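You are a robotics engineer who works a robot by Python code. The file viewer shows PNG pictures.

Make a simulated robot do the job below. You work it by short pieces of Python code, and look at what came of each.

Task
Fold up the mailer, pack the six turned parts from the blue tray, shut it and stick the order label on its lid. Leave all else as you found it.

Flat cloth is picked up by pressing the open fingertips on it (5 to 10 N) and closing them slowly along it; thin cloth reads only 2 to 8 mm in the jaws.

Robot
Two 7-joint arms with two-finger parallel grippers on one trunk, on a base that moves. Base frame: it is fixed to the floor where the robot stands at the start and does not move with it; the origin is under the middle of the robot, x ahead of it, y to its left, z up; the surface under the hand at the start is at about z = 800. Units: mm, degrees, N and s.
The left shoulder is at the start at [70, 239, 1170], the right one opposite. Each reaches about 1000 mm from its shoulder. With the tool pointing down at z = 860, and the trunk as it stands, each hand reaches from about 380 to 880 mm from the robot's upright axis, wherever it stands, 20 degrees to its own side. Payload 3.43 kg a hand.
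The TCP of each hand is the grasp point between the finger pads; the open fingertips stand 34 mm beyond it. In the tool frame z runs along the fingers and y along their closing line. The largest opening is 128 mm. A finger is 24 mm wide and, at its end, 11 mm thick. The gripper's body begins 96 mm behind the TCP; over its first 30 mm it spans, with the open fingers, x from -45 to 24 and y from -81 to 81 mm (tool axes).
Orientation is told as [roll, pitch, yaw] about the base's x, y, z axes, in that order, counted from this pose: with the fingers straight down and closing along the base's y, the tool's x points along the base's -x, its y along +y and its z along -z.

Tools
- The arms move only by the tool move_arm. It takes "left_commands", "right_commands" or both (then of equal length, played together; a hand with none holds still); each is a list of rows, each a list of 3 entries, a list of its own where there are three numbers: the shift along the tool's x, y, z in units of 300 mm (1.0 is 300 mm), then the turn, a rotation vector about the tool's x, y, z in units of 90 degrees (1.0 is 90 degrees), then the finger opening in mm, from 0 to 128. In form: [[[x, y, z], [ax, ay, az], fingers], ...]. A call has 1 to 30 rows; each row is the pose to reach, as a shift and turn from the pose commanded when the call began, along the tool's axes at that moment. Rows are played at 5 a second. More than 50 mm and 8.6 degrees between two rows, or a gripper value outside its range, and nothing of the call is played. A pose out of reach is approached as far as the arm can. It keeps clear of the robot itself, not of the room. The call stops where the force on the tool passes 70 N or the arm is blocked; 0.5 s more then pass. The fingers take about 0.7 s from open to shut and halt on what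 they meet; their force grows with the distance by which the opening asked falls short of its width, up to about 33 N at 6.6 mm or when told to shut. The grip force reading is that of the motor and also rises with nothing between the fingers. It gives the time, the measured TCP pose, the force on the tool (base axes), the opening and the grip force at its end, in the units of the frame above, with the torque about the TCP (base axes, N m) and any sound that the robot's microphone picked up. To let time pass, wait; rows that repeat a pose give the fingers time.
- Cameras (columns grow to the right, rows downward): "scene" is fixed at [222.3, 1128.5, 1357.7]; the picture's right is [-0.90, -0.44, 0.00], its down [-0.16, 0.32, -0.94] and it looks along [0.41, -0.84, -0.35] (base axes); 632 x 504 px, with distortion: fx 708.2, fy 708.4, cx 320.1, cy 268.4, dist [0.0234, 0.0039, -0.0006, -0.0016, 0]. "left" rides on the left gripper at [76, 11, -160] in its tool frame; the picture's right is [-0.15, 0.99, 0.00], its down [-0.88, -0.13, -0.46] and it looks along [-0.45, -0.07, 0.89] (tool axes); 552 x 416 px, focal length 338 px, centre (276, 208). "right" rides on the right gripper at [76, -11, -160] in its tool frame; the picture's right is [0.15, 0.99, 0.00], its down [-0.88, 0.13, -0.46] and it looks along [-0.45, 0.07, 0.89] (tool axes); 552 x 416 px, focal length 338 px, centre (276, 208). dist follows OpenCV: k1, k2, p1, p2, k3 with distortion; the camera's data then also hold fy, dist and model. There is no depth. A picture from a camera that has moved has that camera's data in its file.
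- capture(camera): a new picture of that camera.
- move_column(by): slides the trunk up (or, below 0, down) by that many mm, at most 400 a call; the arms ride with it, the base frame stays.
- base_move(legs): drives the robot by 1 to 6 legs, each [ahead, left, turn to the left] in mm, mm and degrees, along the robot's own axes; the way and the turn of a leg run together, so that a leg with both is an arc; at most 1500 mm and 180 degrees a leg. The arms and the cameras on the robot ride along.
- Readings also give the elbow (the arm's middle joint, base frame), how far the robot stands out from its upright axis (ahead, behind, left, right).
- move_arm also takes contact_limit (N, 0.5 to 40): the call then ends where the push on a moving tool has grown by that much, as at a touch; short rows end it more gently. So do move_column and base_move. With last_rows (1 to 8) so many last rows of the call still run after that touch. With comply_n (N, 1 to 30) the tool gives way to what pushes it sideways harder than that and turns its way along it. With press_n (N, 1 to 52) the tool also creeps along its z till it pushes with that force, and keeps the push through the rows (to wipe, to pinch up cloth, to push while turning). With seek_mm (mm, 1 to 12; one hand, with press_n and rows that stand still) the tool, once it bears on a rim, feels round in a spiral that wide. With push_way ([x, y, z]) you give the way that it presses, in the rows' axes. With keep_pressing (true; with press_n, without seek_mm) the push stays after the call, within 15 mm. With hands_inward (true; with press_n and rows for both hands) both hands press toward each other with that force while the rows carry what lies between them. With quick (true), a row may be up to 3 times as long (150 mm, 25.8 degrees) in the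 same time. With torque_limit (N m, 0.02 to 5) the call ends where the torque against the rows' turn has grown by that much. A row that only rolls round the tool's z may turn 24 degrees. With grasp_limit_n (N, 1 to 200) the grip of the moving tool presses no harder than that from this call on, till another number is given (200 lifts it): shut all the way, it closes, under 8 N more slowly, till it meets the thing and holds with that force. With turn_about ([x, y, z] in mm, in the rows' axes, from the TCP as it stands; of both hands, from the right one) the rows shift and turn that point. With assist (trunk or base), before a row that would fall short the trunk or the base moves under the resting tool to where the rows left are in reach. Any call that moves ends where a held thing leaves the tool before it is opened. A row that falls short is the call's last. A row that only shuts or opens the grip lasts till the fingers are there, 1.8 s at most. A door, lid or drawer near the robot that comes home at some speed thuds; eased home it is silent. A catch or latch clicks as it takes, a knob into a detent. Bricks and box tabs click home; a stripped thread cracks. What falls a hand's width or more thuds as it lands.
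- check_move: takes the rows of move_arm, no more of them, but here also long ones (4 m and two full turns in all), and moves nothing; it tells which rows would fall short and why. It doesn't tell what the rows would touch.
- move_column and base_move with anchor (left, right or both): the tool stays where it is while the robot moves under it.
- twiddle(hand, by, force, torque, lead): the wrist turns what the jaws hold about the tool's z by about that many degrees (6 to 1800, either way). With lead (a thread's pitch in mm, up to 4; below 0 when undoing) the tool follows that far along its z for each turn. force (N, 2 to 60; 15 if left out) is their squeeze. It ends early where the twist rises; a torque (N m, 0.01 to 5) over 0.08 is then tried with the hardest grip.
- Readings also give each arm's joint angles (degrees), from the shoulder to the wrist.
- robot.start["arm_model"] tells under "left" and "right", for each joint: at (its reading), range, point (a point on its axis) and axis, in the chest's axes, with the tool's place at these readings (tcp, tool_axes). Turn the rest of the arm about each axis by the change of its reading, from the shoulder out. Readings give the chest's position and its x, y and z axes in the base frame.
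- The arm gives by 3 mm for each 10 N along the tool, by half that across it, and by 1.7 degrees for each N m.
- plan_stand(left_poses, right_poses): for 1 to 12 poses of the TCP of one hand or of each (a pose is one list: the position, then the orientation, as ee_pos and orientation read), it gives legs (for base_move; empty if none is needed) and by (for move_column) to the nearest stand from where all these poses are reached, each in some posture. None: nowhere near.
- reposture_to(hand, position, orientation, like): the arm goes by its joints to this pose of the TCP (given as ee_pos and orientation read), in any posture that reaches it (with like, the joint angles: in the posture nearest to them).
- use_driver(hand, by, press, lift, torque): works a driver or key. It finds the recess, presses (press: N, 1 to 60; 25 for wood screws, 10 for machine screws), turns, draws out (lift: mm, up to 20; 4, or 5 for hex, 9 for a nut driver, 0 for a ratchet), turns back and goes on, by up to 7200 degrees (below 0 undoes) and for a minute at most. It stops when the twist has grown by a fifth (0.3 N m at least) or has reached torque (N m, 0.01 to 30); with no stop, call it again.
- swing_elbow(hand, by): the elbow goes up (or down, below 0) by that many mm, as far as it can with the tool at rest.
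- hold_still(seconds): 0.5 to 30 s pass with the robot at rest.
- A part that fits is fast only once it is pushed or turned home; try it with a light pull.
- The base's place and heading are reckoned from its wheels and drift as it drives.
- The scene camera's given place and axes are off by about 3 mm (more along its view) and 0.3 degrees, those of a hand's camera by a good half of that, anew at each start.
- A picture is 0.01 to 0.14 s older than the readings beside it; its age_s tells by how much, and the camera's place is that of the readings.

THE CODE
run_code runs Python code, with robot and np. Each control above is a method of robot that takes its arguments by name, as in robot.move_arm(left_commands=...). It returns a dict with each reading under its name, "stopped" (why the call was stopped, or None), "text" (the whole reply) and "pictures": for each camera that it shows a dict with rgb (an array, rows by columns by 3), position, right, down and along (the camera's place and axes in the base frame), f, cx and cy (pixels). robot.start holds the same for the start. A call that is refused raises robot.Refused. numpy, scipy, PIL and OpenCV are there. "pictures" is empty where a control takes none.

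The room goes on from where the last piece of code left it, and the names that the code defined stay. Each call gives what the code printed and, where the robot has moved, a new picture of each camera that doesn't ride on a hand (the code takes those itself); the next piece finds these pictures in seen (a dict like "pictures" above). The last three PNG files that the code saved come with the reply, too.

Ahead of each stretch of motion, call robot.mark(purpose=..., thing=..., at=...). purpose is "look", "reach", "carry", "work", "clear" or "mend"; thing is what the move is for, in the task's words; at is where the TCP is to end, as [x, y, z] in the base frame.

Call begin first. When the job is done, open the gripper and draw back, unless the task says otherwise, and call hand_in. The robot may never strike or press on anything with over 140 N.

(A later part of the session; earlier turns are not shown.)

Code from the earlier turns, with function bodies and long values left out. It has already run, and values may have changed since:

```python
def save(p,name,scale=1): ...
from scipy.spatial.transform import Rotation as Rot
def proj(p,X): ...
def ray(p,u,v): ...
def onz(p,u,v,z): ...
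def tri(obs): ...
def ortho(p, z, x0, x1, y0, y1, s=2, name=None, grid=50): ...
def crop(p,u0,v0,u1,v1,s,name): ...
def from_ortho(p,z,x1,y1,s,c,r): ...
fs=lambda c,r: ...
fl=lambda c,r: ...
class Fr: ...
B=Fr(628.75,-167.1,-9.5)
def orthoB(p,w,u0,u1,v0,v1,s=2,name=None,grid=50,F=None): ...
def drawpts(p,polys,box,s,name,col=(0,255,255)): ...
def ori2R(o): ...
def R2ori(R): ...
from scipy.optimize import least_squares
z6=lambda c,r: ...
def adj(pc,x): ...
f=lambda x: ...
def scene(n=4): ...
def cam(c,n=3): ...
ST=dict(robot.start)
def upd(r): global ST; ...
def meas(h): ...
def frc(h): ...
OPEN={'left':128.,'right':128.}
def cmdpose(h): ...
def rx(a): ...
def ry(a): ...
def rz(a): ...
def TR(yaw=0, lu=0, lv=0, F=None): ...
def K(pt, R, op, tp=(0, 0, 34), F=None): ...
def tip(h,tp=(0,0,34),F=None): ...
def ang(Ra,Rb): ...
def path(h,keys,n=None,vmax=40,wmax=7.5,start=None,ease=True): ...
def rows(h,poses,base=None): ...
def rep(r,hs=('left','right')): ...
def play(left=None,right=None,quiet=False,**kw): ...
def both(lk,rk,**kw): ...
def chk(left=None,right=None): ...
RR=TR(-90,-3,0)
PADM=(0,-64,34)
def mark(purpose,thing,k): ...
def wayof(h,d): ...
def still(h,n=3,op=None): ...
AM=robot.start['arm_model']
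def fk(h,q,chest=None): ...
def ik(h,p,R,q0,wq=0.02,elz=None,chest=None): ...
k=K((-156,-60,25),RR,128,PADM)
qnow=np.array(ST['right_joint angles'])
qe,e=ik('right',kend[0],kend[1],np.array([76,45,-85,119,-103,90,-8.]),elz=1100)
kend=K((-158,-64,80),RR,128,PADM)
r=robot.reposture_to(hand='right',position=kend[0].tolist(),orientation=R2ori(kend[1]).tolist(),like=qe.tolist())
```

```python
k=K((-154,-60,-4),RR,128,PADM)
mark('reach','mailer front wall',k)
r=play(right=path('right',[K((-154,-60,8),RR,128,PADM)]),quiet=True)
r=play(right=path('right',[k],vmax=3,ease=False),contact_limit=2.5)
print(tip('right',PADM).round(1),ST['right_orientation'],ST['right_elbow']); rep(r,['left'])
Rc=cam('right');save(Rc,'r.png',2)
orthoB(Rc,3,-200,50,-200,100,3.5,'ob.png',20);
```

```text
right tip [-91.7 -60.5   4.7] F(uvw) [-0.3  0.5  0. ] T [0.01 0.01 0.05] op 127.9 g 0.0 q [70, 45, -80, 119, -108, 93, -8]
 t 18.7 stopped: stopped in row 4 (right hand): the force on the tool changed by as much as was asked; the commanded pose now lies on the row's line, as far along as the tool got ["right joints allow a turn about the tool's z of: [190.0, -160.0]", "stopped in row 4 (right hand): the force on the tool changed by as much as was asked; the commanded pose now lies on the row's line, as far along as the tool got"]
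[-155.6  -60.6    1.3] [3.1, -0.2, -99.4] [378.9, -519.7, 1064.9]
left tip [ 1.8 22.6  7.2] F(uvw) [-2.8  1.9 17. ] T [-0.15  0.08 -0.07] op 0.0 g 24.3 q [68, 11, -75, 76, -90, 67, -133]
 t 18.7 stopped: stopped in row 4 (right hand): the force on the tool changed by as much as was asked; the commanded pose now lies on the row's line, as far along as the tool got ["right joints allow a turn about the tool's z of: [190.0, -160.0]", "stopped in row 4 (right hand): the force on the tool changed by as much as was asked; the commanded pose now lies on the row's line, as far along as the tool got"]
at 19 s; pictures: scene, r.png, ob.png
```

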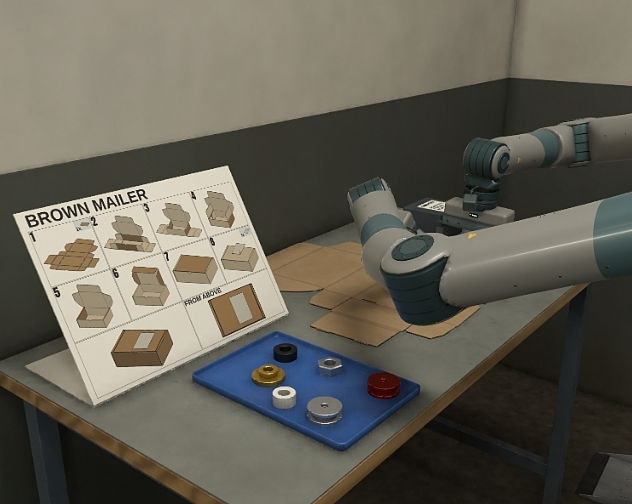

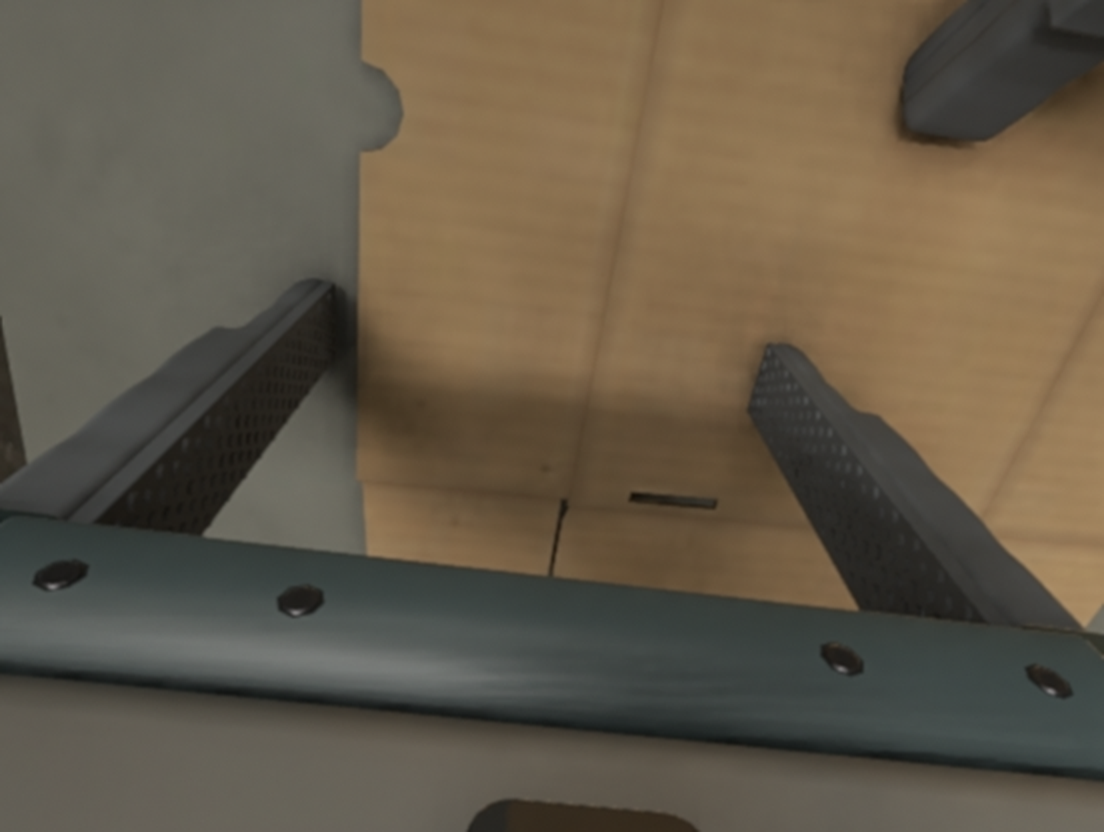

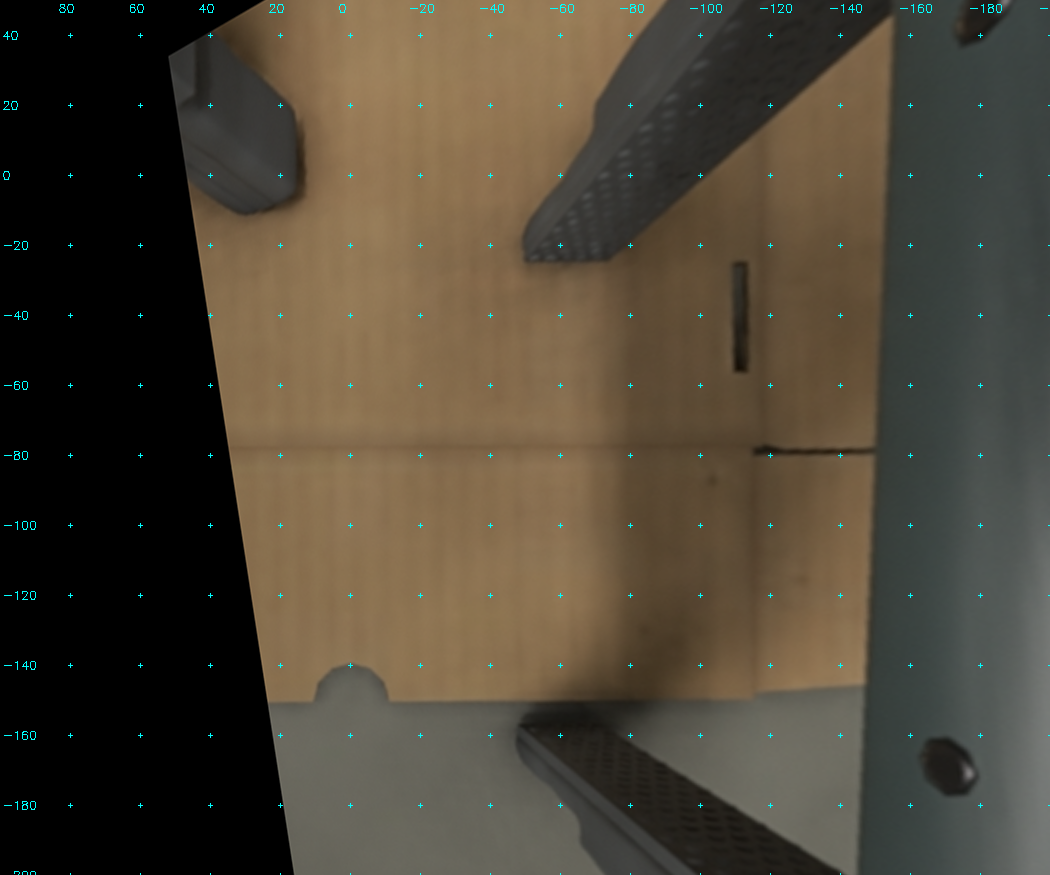

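```python
k=K((-148,-60,0.5),RR,128,PADM)
mark('work','mailer front wall',k)
r=play(right=path('right',[K((-153,-60,0.5),RR,128,PADM),k],vmax=2.0,ease=False),contact_limit=5)
print(tip('right',PADM).round(1)); rep(r,['left'])
```

```text
right tip [-86.  -59.1   3.7] F(uvw) [-2.1 -0.6  0.4] T [-0.05  0.16 -0.01] op 127.9 g 0.1 q [70, 44, -79, 117, -107, 93, -10]
 t 19.8 stopped: None ["right joints allow a turn about the tool's z of: [190.0, -160.0]"]
[-150.   -59.2    0.8]
left tip [ 1.8 22.6  7.2] F(uvw) [-1.8  0.8 16.1] T [-0.15  0.11 -0.02] op 0.0 g 24.5 q [68, 11, -75, 76, -90, 67, -133]
 t 19.8 stopped: None ["right joints allow a turn about the tool's z of: [190.0, -160.0]"]
at 20 s; pictures: scene
```

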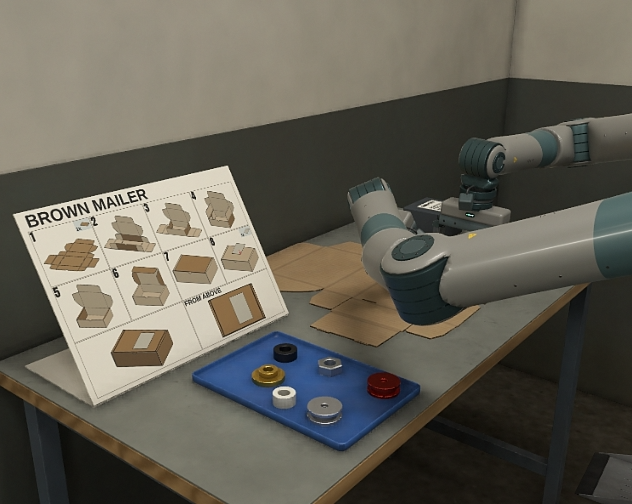

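```python
p,R=cmdpose('right')
ps=[(p,R,128)]*2
for ph in (2,5,9,14,20,26,32):
    a=np.radians(ph); ps.append((p+B.R@[73*(1-np.cos(a)),0,73*np.sin(a)],R,128))
mark('work','mailer front wall',ps[-1])
r=play(right=ps,press_n=6,push_way=wayof('right',(1,0,0)))
print(tip('right',PADM).round(1)); rep(r,['left'])
Rc=cam('right');save(Rc,'r.png',2);Lc=cam('left');save(Lc,'l.png',2)
```

```text
right tip [-68.4 -59.1  41.5] F(uvw) [0.3 0.1 1. ] T [ 0.03 -0.    0.02] op 127.9 g 0.1 q [73, 44, -77, 116, -103, 95, -11]
 t 22.2 stopped: None ["right joints allow a turn about the tool's z of: [190.0, -160.0]"]
[-132.4  -59.1   38.5]
left tip [ 2.4 22.7  7.7] F(uvw) [-1.   2.3 18.9] T [-0.11  0.03  0.02] op 0.0 g 24.7 q [68, 11, -75, 76, -91, 67, -133]
 t 22.2 stopped: None ["right joints allow a turn about the tool's z of: [190.0, -160.0]"]
at 22 s; pictures: scene, r.png, l.png
```

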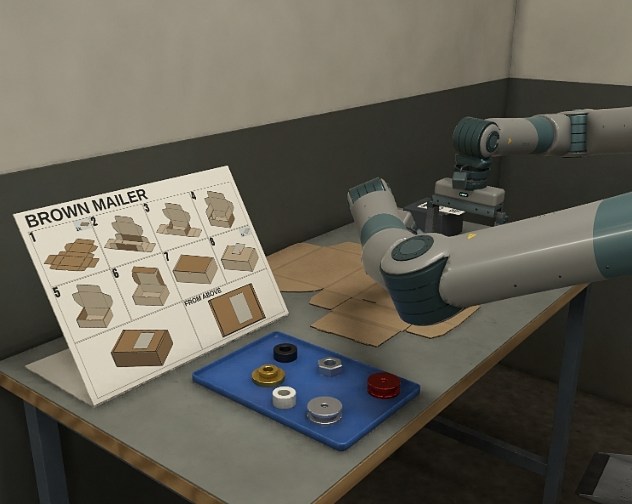

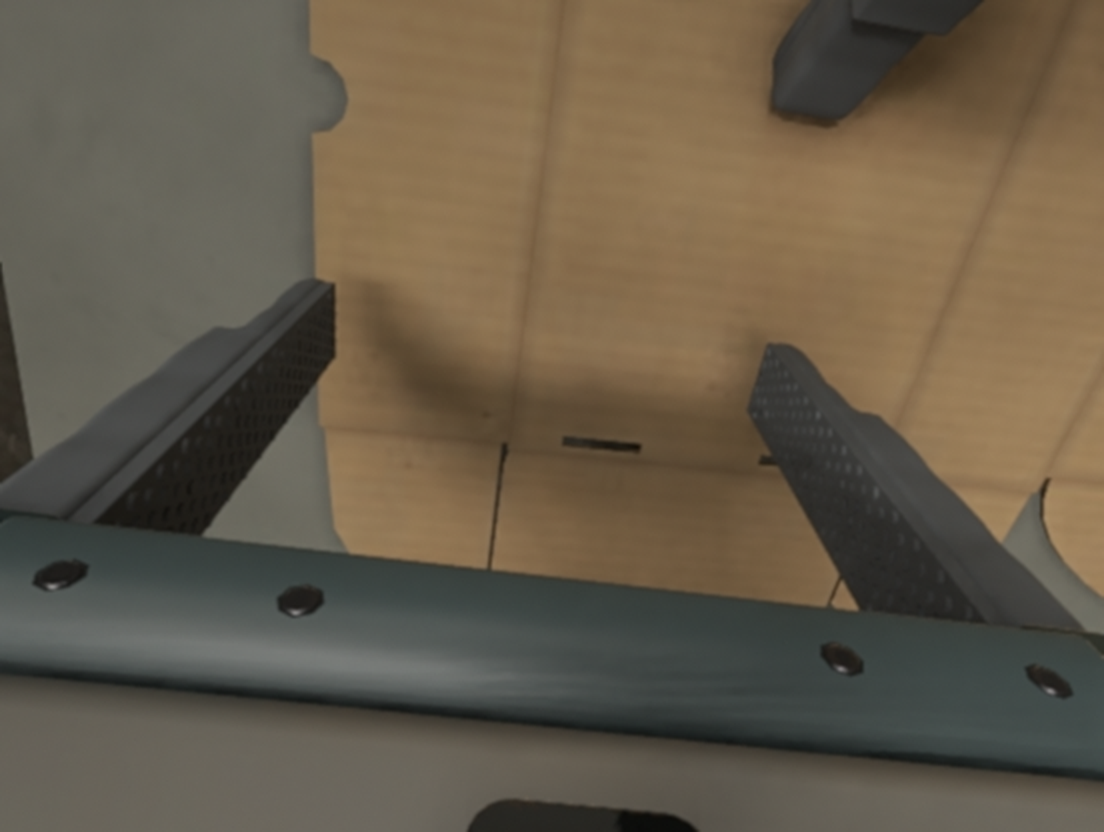

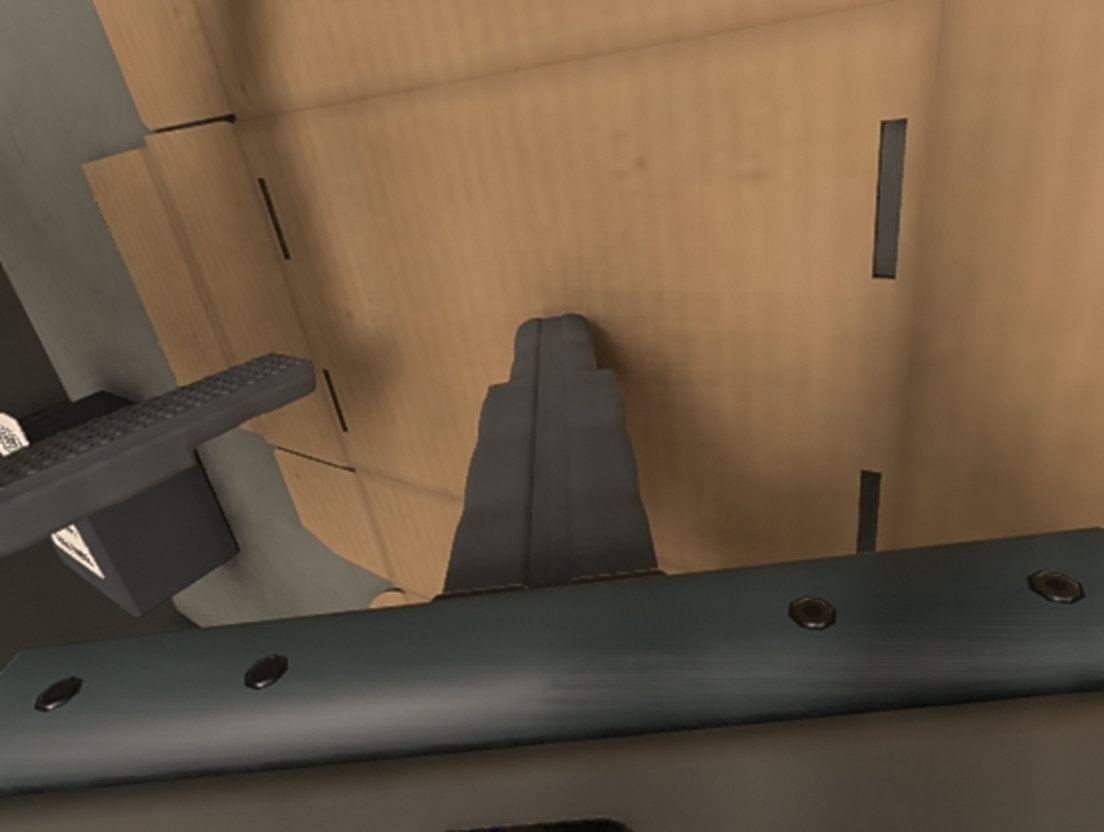

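```python
orthoB(Rc,3,-200,100,-200,100,3.5,'ob.png',20);
Sc=scene(6); crop(Sc,260,180,530,360,5,'sc.png')
orthoB(Lc,3,-200,200,-300,150,2.5,'ol.png',20);
print(r['text'])
```

```text
t: 22.2
left_ee_pos: [638.1, -125.5, 835.3]
left_orientation: [-35.7, -0.3, -9.7]
left_ft_force: [-0.6, 2.4, 18.9]
left_still pressing with: 18
left_torque: [-0.1, 0.05, 0.02]
left_opening: 0.0
left_grasp_force: 24.7
left_joint angles: [67.6, 11.1, -74.9, 75.8, -90.7, 66.7, -132.8]
left_elbow: [470.3, 287.9, 1015.3]
right_ee_pos: [549.9, -213.9, 875.5]
right_orientation: [2.7, 0.1, -99.5]
right_ft_force: [0.3, 0.1, 1.0]
right_torque: [0.03, -0.01, 0.02]
right_opening: 127.9
right_grasp_force: 0.1
right_joint angles: [73.4, 44.2, -77.2, 115.5, -103.2, 95.2, -11.3]
right_elbow: [386.6, -514.8, 1083.9]
right joints allow a turn about the tool's z of: [190.0, -160.0]
trunk travel left (down, up): [-651.0, 289.0]
robot x, y, heading: [1.6, -2.1, -0.0]
stands out: [719.0, 299.0, 370.0, 591.0]
chest position: [4.1, -1.1, 1171.0]
chest axes: [[1.0, 0.0, -0.0027], [0.0, 1.0, 0.0004], [0.0027, -0.0004, 1.0]]
at 22 s; pictures: ob.png, sc.png, ol.png
```

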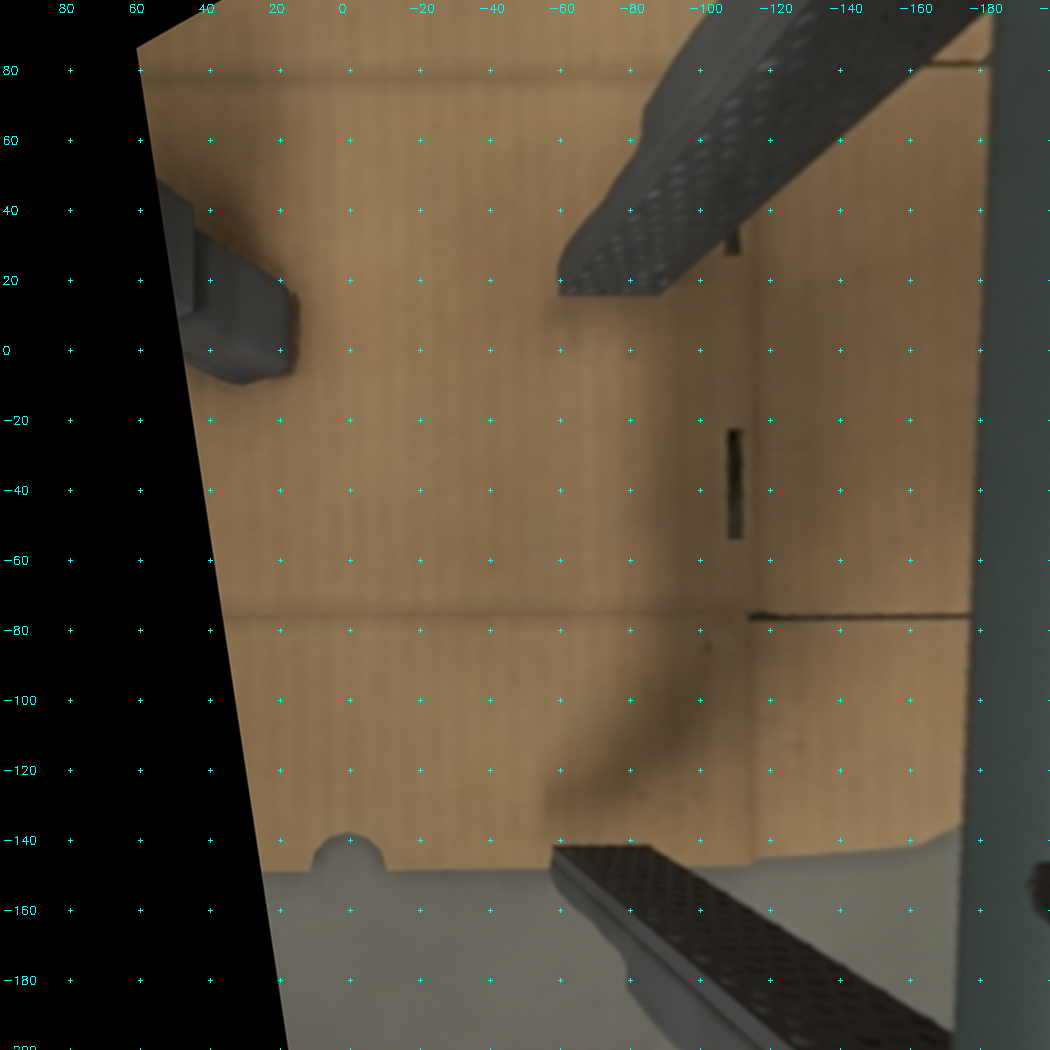

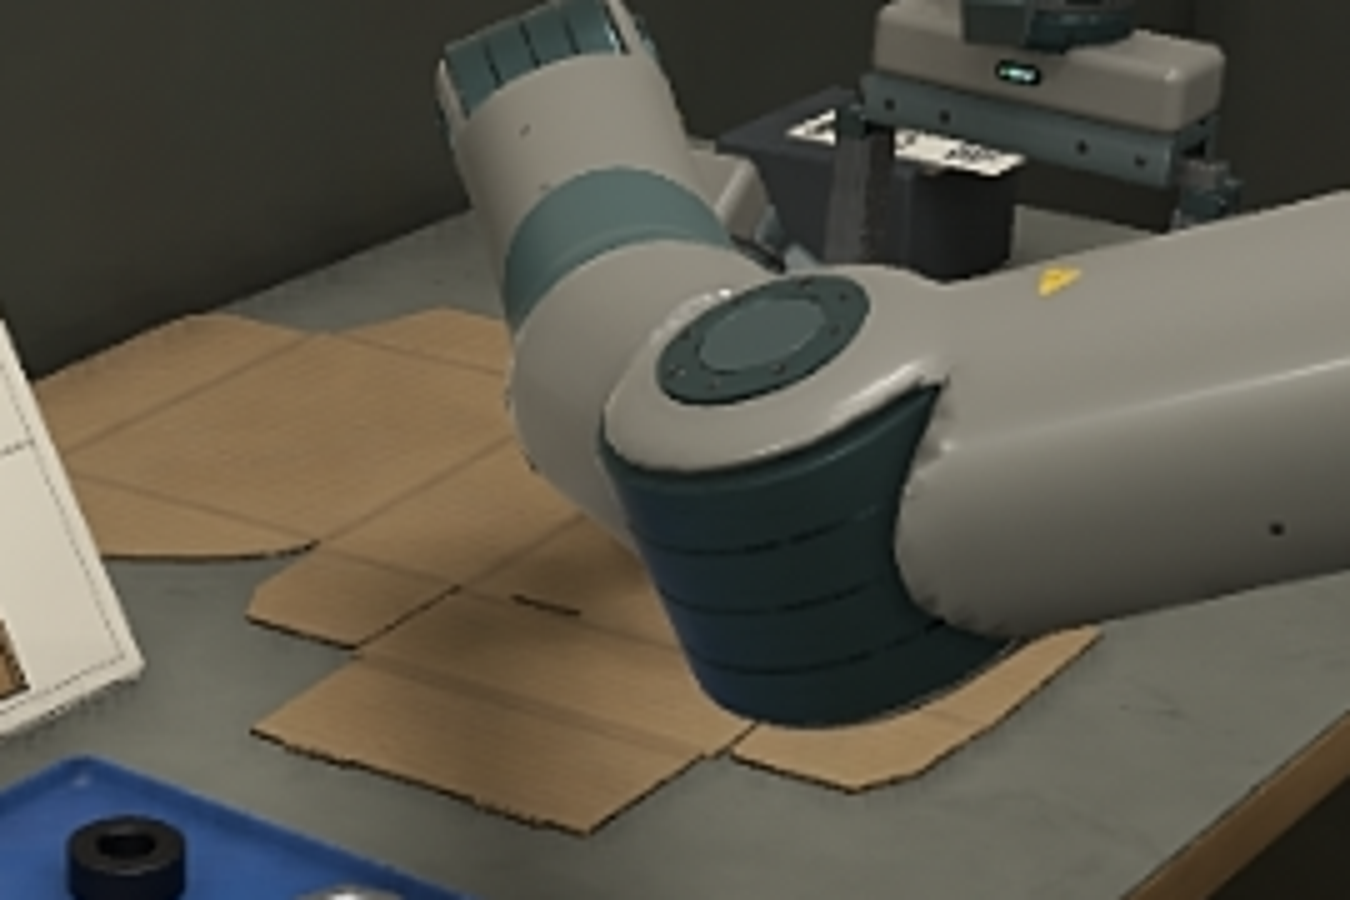

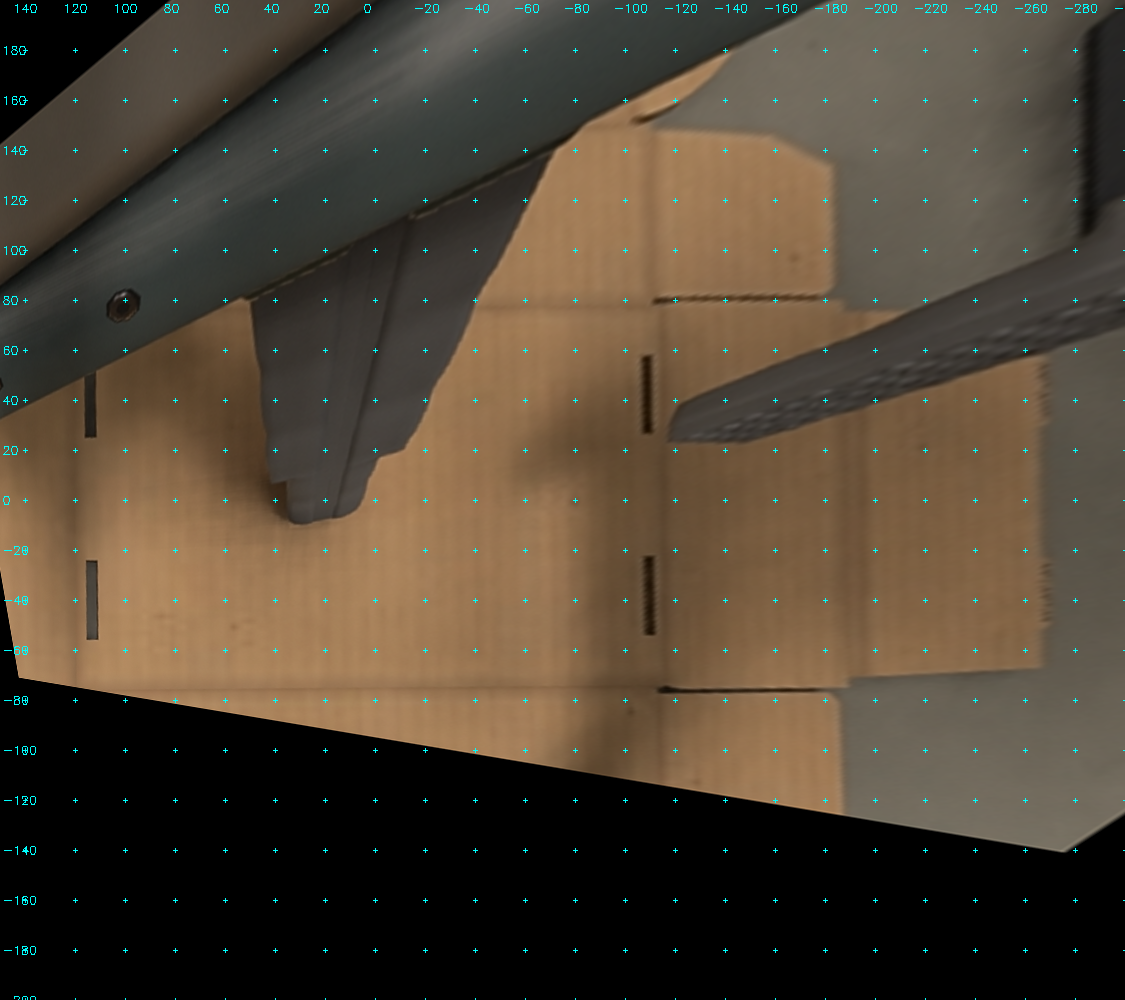

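```python
o=B.W([1.5,0.5,0]); B.set(o[0],o[1],-9.0)
RR=TR(-90,-2.2,0)
k=K((-152.5,-40,-3),RR,128,PADM)
mark('mend','mailer front wall',k)
r=play(right=path('right',[K((-152,-45,22),RR,128,PADM),K((-153,-40,5),RR,128,PADM)]),quiet=True)
r=play(right=path('right',[k],vmax=2,ease=False),contact_limit=3)
print(tip('right',PADM).round(1))
def nudge(h,d,n=2,**kw):
    p,R=cmdpose(h); d=B.R@np.asarray(d,float)
    return play(**{h:[(p+d*(i+1)/n,R,OPEN[h]) for i in range(n)]},quiet=True,**kw)
def pr(h,tp): print(tip(h,tp).round(1),'F',(frc(h)@B.R).round(1),'T',(np.array(ST[h+'_torque'])@B.R).round(2))
w=tip('right',PADM)[2]
r=nudge('right',(4.5,0,0.0-w),3); pr('right',PADM); rep(r,['left'])
```

```text
right tip [-87.6 -38.3   2.7] F(uvw) [-1.3 -0.   0.8] T [ 0.01  0.13 -0.01] op 127.9 g 0.1 q [70, 42, -79, 116, -107, 94, -9]
 t 24.7 stopped: stopped in row 5 (right hand): the force on the tool changed by as much as was asked; the commanded pose now lies on the row's line, as far along as the tool got ["right joints allow a turn about the tool's z of: [190.0, -160.0]", "stopped in row 5 (right hand): the force on the tool changed by as much as was asked; the commanded pose now lies on the row's line, as far along as the tool got"]
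[-151.6  -38.3    0.3]
[-149.   -40.    -0.5] F [-5.3  1.4 -0.2] T [ 0.02  0.14 -0.07]
left tip [ 1.1 22.2  7.8] F(uvw) [-0.5  1.7 16.8] T [-0.15  0.03  0.03] op 0.0 g 24.7 q [68, 11, -75, 76, -91, 67, -133]
 t 25.7 stopped: None ["right joints allow a turn about the tool's z of: [190.0, -160.0]"]
at 26 s; pictures: scene
```

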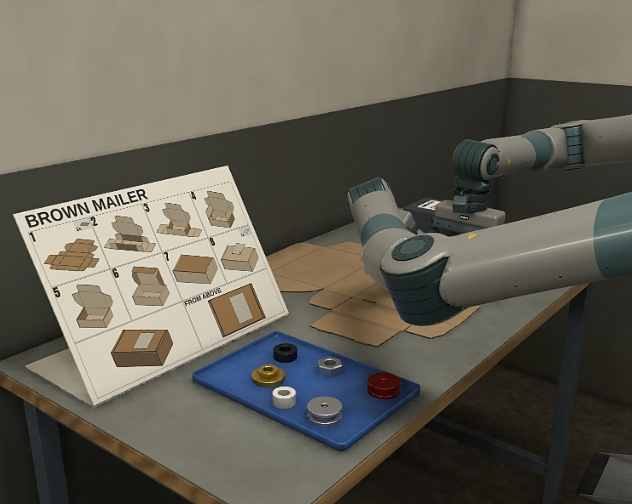

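```python
mark('work','mailer front wall',meas('right')[0]+[10,0,35])
for d in [(0.3,0,3),(0.3,0,4)]:
    r=nudge('right',d,2); pr('right',PADM)
Rc=cam('right');save(Rc,'r.png',2)
```

```text
[-149.3  -41.     2.9] F [-4.5  0.8 -0.4] T [-0.01  0.08 -0.04]
[-148.6  -40.2    5.6] F [-5.4 -0.9 -1.1] T [0.04 0.09 0.06]
at 27 s; pictures: scene, r.png
```

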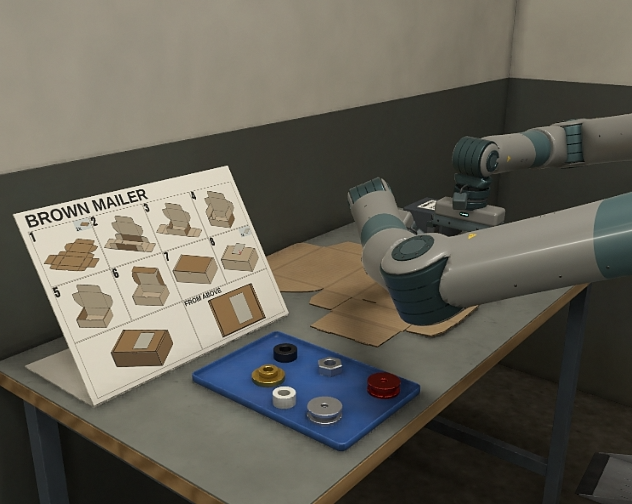

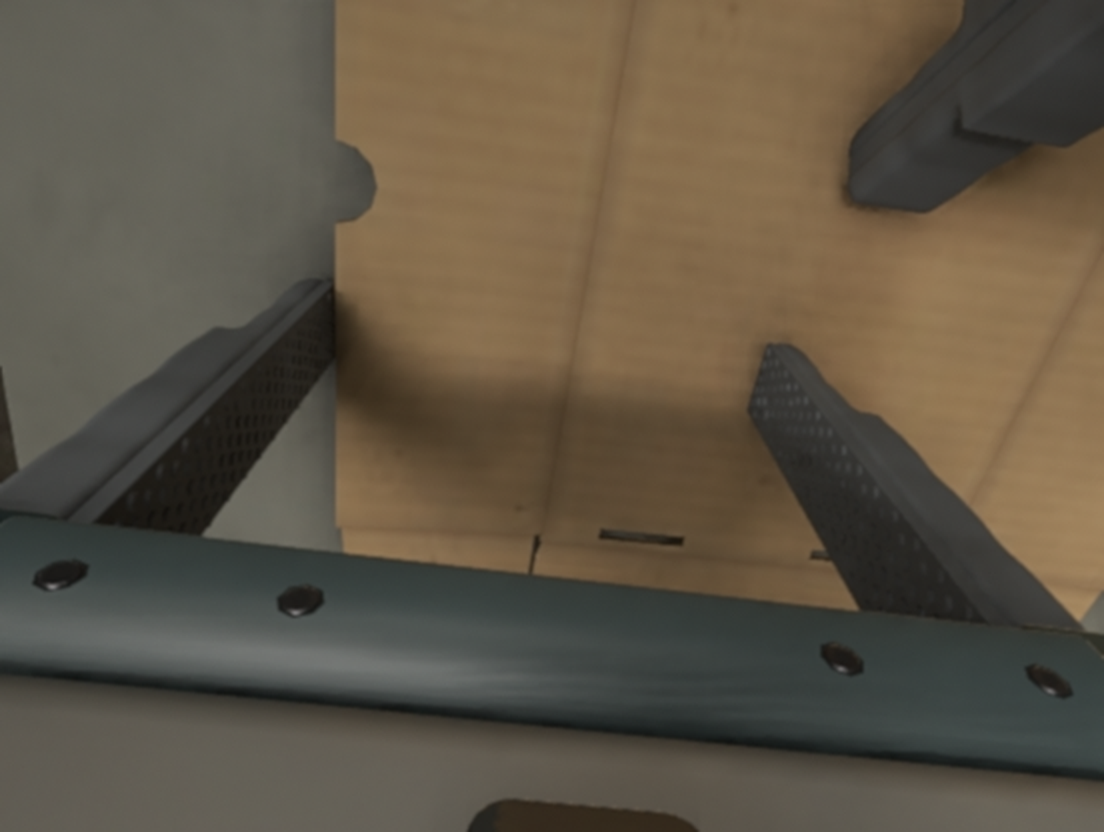

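```python
def arcstep(h,tp,hinge,rad,dphi,Rt=6.,gain=0.3,n=2):
    # hinge: box point; rad: unit box vector from hinge toward the flat panel's edge
    rad=np.array(rad,float); q=tip(h,tp)-hinge; a=q@rad; L=np.hypot(a,q[2]); ph=np.arctan2(q[2],a)
    er=lambda x: rad*np.cos(x)+np.array([0,0,1.])*np.sin(x); et=lambda x: -rad*np.sin(x)+np.array([0,0,1.])*np.cos(x)
    F=frc(h)@B.R; Rr=F@er(ph); T=-F@et(ph)
    p2=ph+np.radians(dphi); L2=L-np.clip(gain*(Rt-Rr),-1,1.2)
    nudge(h,er(p2)*L2-er(ph)*L,n)
    q=tip(h,tp)-hinge; a=q@rad; L=np.hypot(a,q[2]); ph=np.arctan2(q[2],a); F=frc(h)@B.R
    print('phi %.1f L %.1f R %.1f T %.1f'%(np.degrees(ph),L,F@er(ph),-F@et(ph)))
    return F@er(ph)
H=np.array([-77,0,1.5])
for i in range(5):
    if arcstep('right',PADM,H,(-1,0,0),6)<1.5: break
Rc=cam('right');save(Rc,'r.png',2)
```

```text
phi 8.3 L 72.3 R 2.8 T 3.8
phi 17.4 L 69.2 R 0.2 T -0.3
at 30 s; pictures: scene, r.png
```

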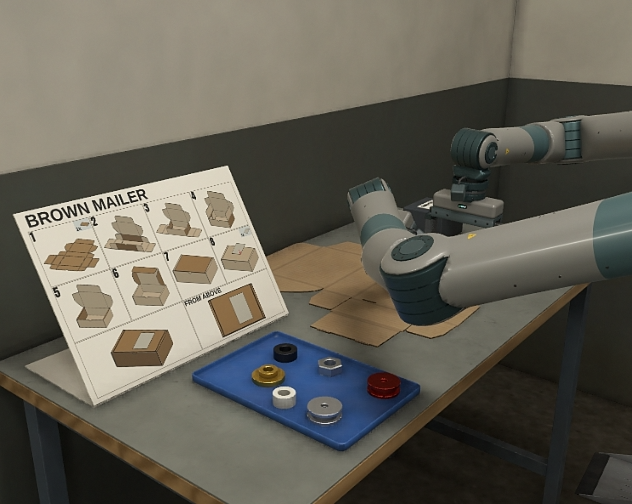

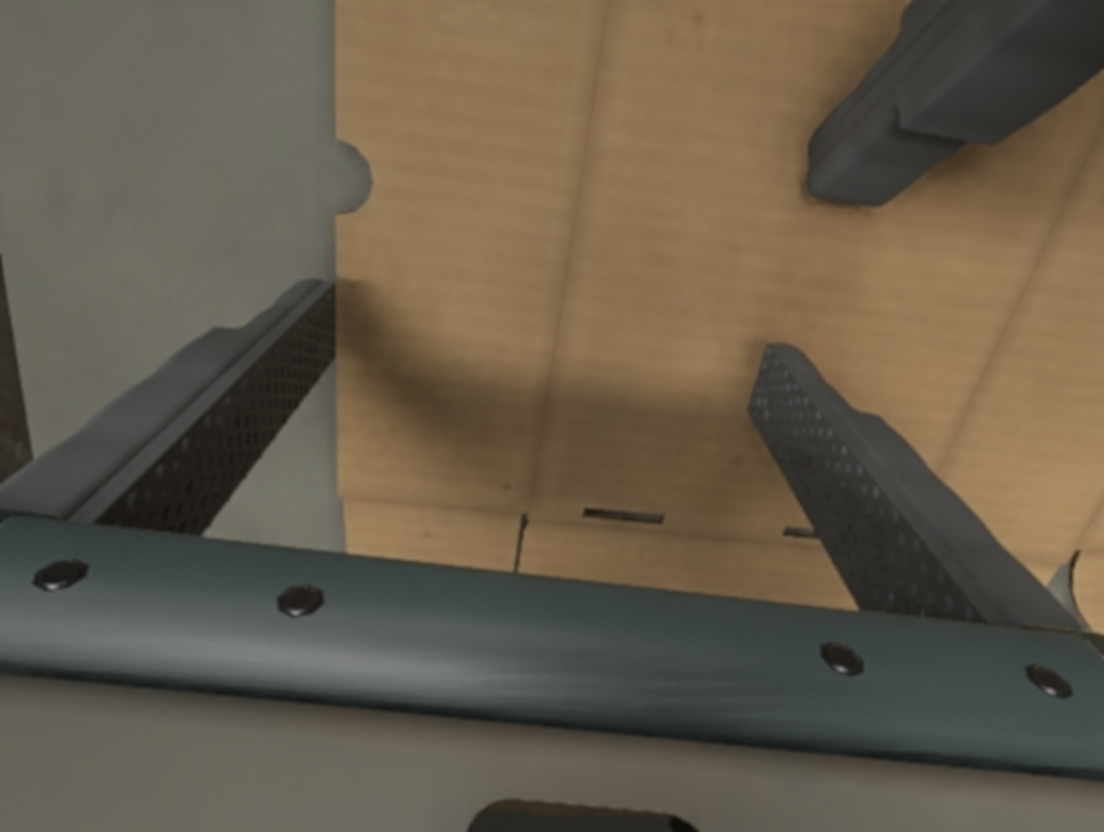

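```python
mark('mend','mailer front wall',K((-152.5,-35,0),RR,128,PADM))
r=play(left=still('left',3),press_n=34,push_way=wayof('left',(0,0,-1)),keep_pressing=True)
r=play(right=path('right',[K((-152,-37,14),RR,128,PADM),K((-153,-35,4),RR,128,PADM)]),quiet=True)
r=play(right=path('right',[K((-153,-35,-3),RR,128,PADM)],vmax=2,ease=False),contact_limit=3,quiet=True); pr('right',PADM)
r=nudge('right',(4.5,0,-0.3),3); pr('right',PADM)
p,R=cmdpose('right')
ps=[(p,R,128)]*5
for ph in (1.5,4,7,10,14,18,22,26,30):
    a=np.radians(ph); ps.append((p+B.R@[73*(1-np.cos(a)),0,73*np.sin(a)],R,128))
mark('work','mailer front wall',ps[-1])
r=play(right=ps,press_n=14,push_way=wayof('right',(1,0,0)))
pr('right',PADM); rep(r,['left'])
Rc=cam('right');save(Rc,'r.png',2);Lc=cam('left');save(Lc,'l.png',2)
```

```text
left tip [ 1.5 21.4  6.4] F(uvw) [-1.1  2.6 30.9] T [-0.28  0.1   0.03] op 0.0 g 24.6 q [67, 11, -75, 76, -91, 66, -134]
 t 30.5 stopped: None ["left joints allow a turn about the tool's z of: [30.0, -310.0]"]
[-152.8  -35.1    0.4] F [-0.9 -0.7 -0.2] T [ 0.03 -0.04 -0.03]
[-148.7  -35.8    0.2] F [-2.9  0.8  1.6] T [ 0.01  0.21 -0.02]
right tip [-71.9 -35.   38.8] F(uvw) [ 0.2 -0.2  0.1] T [-0.02  0.01 -0.01] op 127.9 g 0.0 q [73, 41, -77, 114, -103, 96, -11]
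 t 37.7 stopped: None ["right joints allow a turn about the tool's z of: [190.0, -160.0]"]
[-135.9  -35.1   36.4] F [ 0.2 -0.2  0.1] T [-0.02  0.01 -0.01]
left tip [ 2.  21.2  6.3] F(uvw) [-0.8  1.9 34.8] T [-0.32  0.12 -0.03] op 0.0 g 24.4 q [67, 11, -75, 75, -90, 66, -134]
 t 37.7 stopped: None ["right joints allow a turn about the tool's z of: [190.0, -160.0]"]
at 38 s; pictures: scene, r.png, l.png
```

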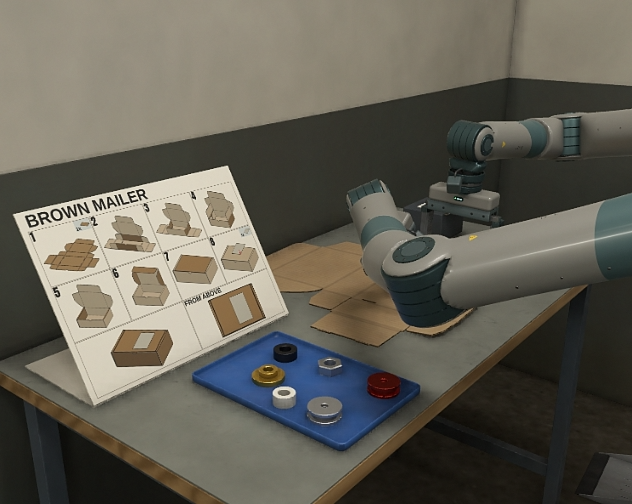

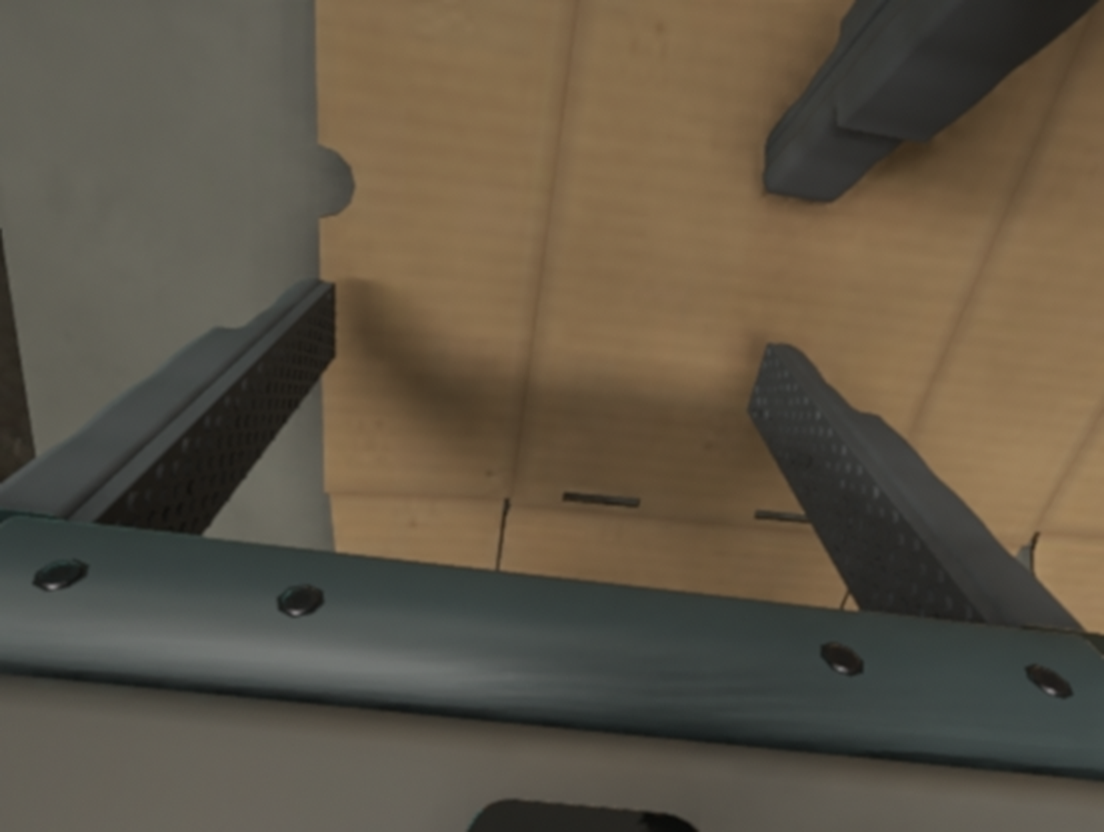

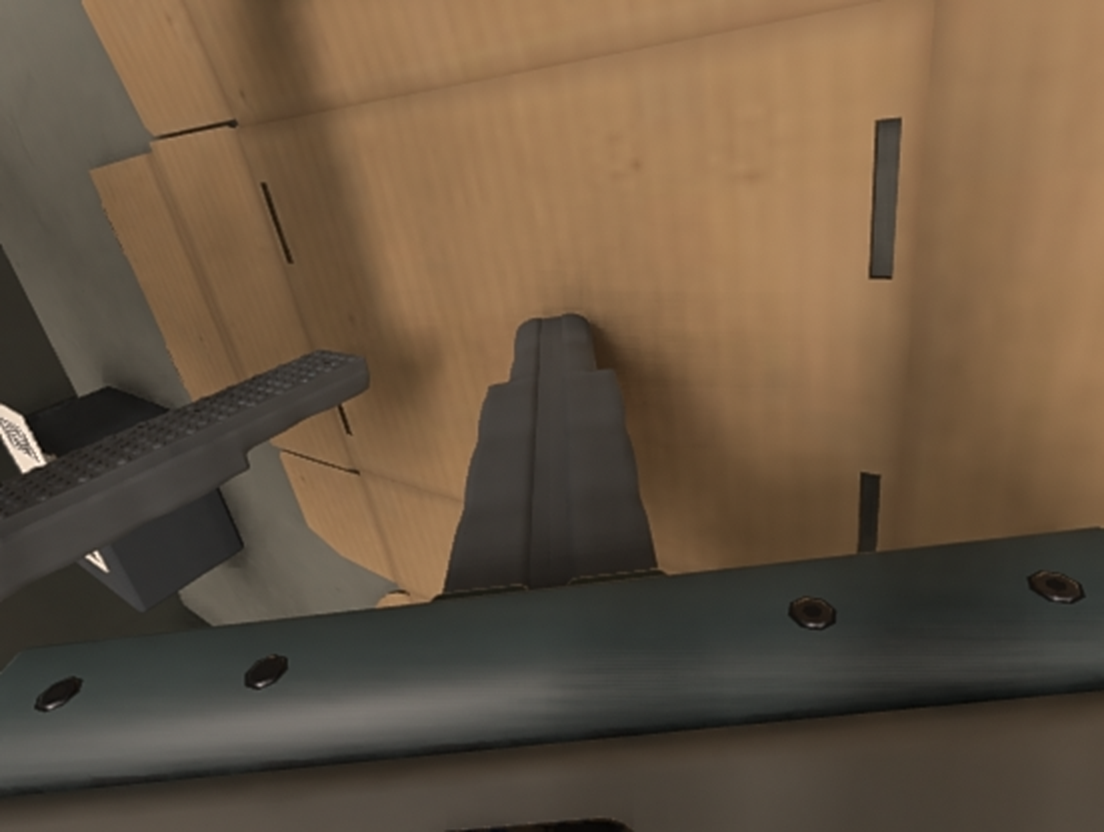

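```python
orthoB(Rc,3,-200,100,-200,100,3.5,'ob.png',20);
Sc=scene(6); crop(Sc,260,180,530,360,5,'sc.png')
print(r['text'])
```

```text
t: 37.7
left_ee_pos: [638.8, -126.3, 833.7]
left_orientation: [-36.4, -0.4, -9.7]
left_ft_force: [-0.5, 2.0, 34.8]
left_still pressing with: 34
left_torque: [-0.3, 0.17, -0.03]
left_opening: 0.0
left_grasp_force: 24.4
left_joint angles: [67.2, 11.1, -74.6, 75.3, -90.4, 66.2, -133.7]
left_elbow: [467.6, 290.8, 1014.8]
right_ee_pos: [552.5, -190.0, 872.8]
right_orientation: [2.2, 0.1, -98.9]
right_ft_force: [0.2, -0.2, 0.1]
right_torque: [-0.02, 0.01, -0.01]
right_opening: 127.9
right_grasp_force: 0.0
right_joint angles: [73.0, 41.0, -77.2, 113.9, -103.4, 96.0, -10.6]
right_elbow: [403.6, -494.3, 1080.2]
right joints allow a turn about the tool's z of: [190.0, -160.0]
trunk travel left (down, up): [-651.0, 289.0]
robot x, y, heading: [1.8, -2.1, -0.0]
stands out: [719.0, 299.0, 371.0, 572.0]
chest position: [2.0, 0.3, 1170.8]
chest axes: [[1.0, 0.0002, -0.0014], [-0.0002, 1.0, -0.0001], [0.0014, 0.0001, 1.0]]
at 38 s; pictures: ob.png, sc.png
```

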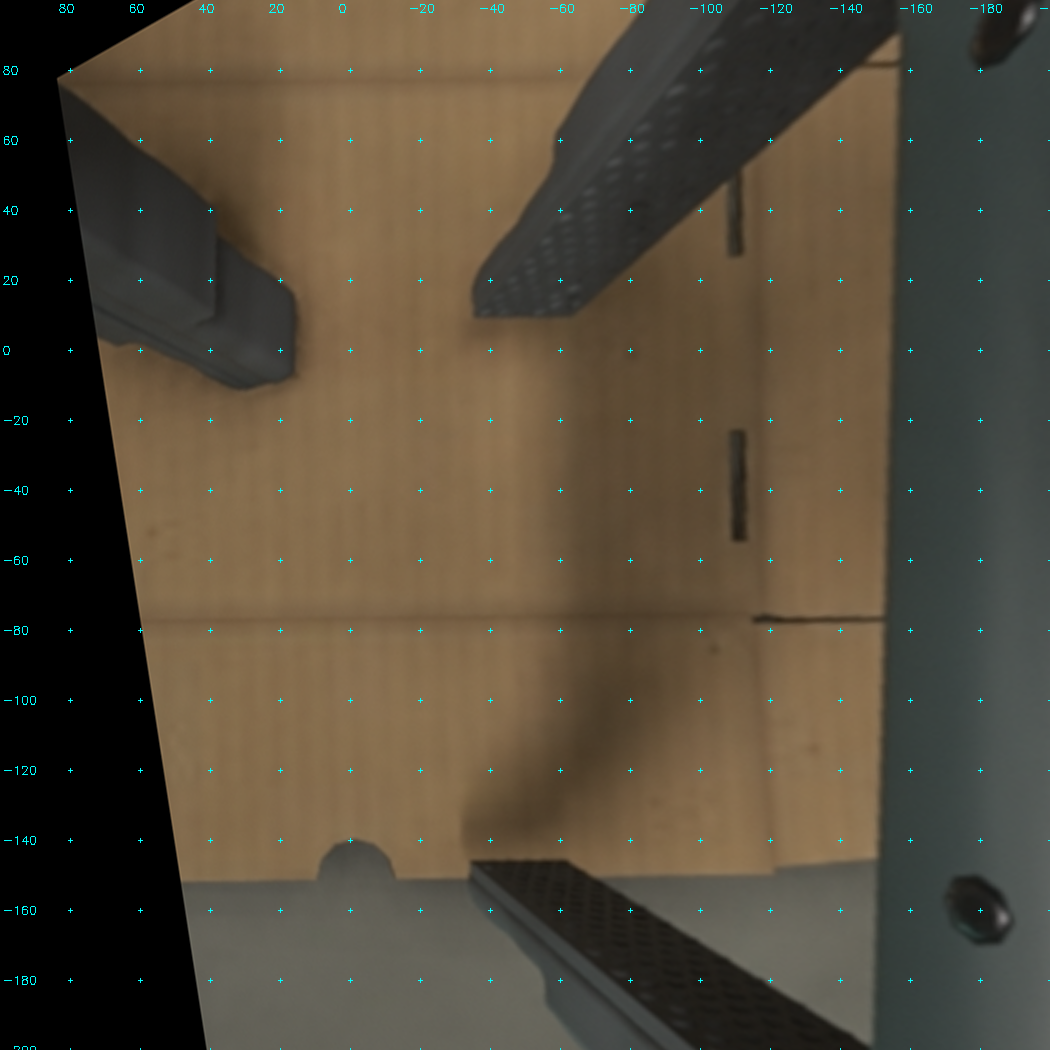

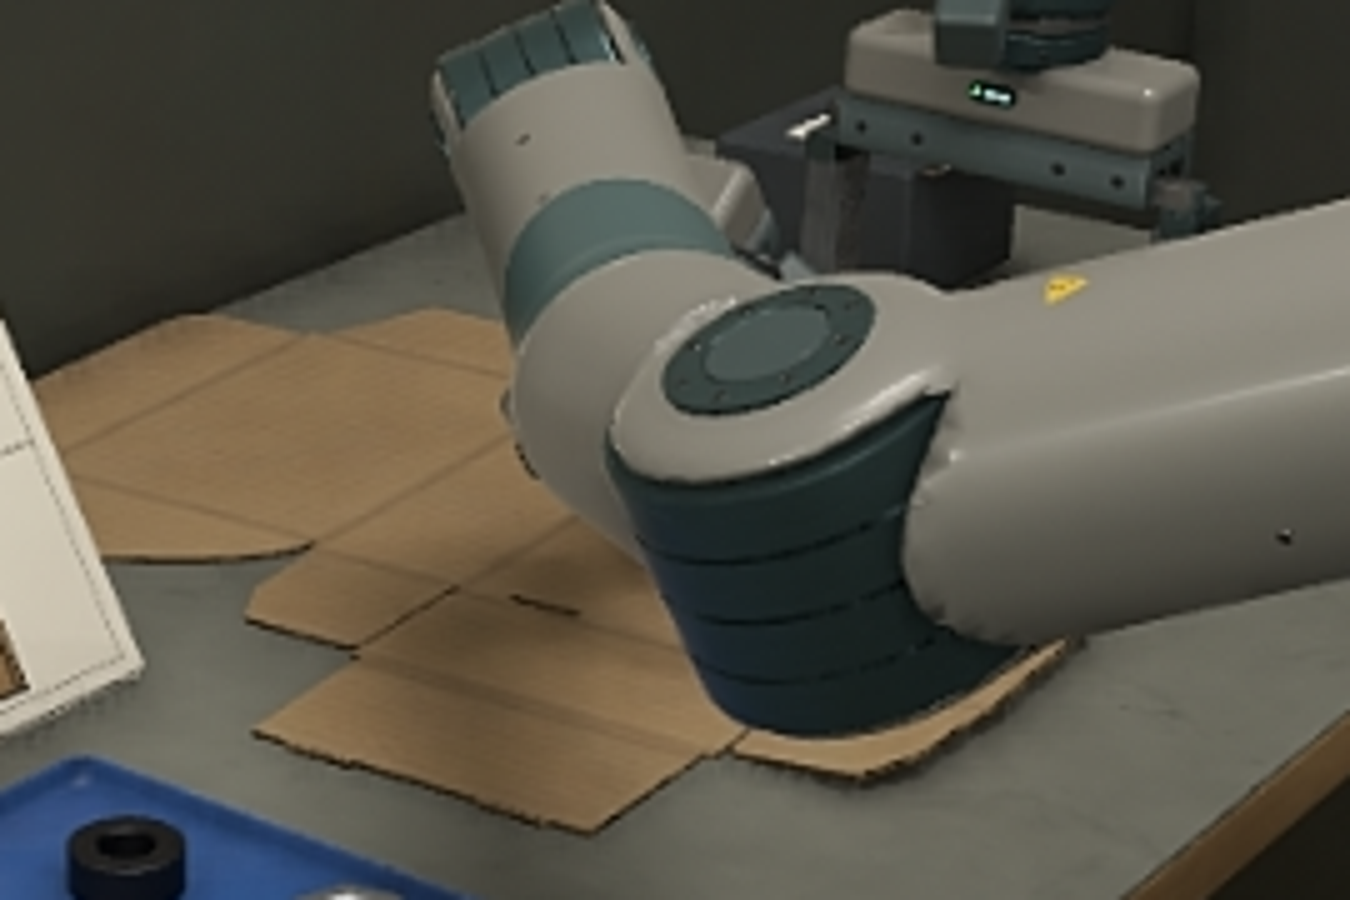

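```python
o=B.W([0.3,0.3,0]); B.set(o[0],o[1],-8.7)
def wallpt(hinge,rad,phi,r,t=-1.5):
    a=np.radians(phi); rad=np.array(rad,float); up=np.array([0,0,1.])
    return np.array(hinge,float)+(rad*np.cos(a)+up*np.sin(a))*r+(-rad*np.sin(a)+up*np.cos(a))*t
H=np.array([-77,-35,1.3]); rad=(-1,0,0)
def fkey(phi,lam,s,r): return K(wallpt(H,rad,phi,r),TR(-90,-lam,0),128,(0,-64,34-s))
ap=[K((-160,-35,22),TR(-90,-14,0),128,PADM),K((-157,-35,6),TR(-90,-25,0),128,PADM),K((-152,-35,5.2),TR(-90,-25,0),128,PADM)]
st=[fkey(7.5,25,3.5,71.3),fkey(14,25,3.5,70.2),fkey(24,25,3.5,70),fkey(34,25,3.5,70),fkey(44,25,3.5,70),fkey(54,25,4.5,70.3),fkey(64,22,9,71),fkey(75,14,14,72),fkey(88,4,0,57),fkey(100,0,0,57),fkey(112,0,0,57)]
ps=path('right',ap+st,vmax=12,wmax=6)
print(len(ps)); chk(right=ps[:30])
q=np.array(ST['right_joint angles'])
for p_,R_,o_ in ps[::3]:
    q,e=ik('right',p_,R_,q); print(q.round(0),round(e,1),B.L(p_+R_@PADM).round(1))
```

```text
19
every row is in reach
[  73.   42.  -77.  116. -106.   96.   -9.] 0.0 [-143.3  -34.7   33.8]
[  70.   43.  -80.  130. -122.   97.    2.] 0.0 [-160.2  -35.    16.3]
[  70.   43.  -81.  133. -130.   98.    4.] 0.0 [-143.5  -35.    15.1]
[  73.   43.  -79.  131. -125.   99.    2.] 0.0 [-127.5  -35.    45.1]
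[  75.   42.  -77.  122. -118.   97.   -6.] 0.0 [-101.9  -35.    57.2]
[  75.   39.  -74.  106. -105.   97.  -18.] 0.0 [-81.7 -35.   58. ]
[  75.   36.  -74.   95. -101.   98.  -24.] 0.0 [-57.  -35.   54.7]
at 38 s; pictures: scene
```

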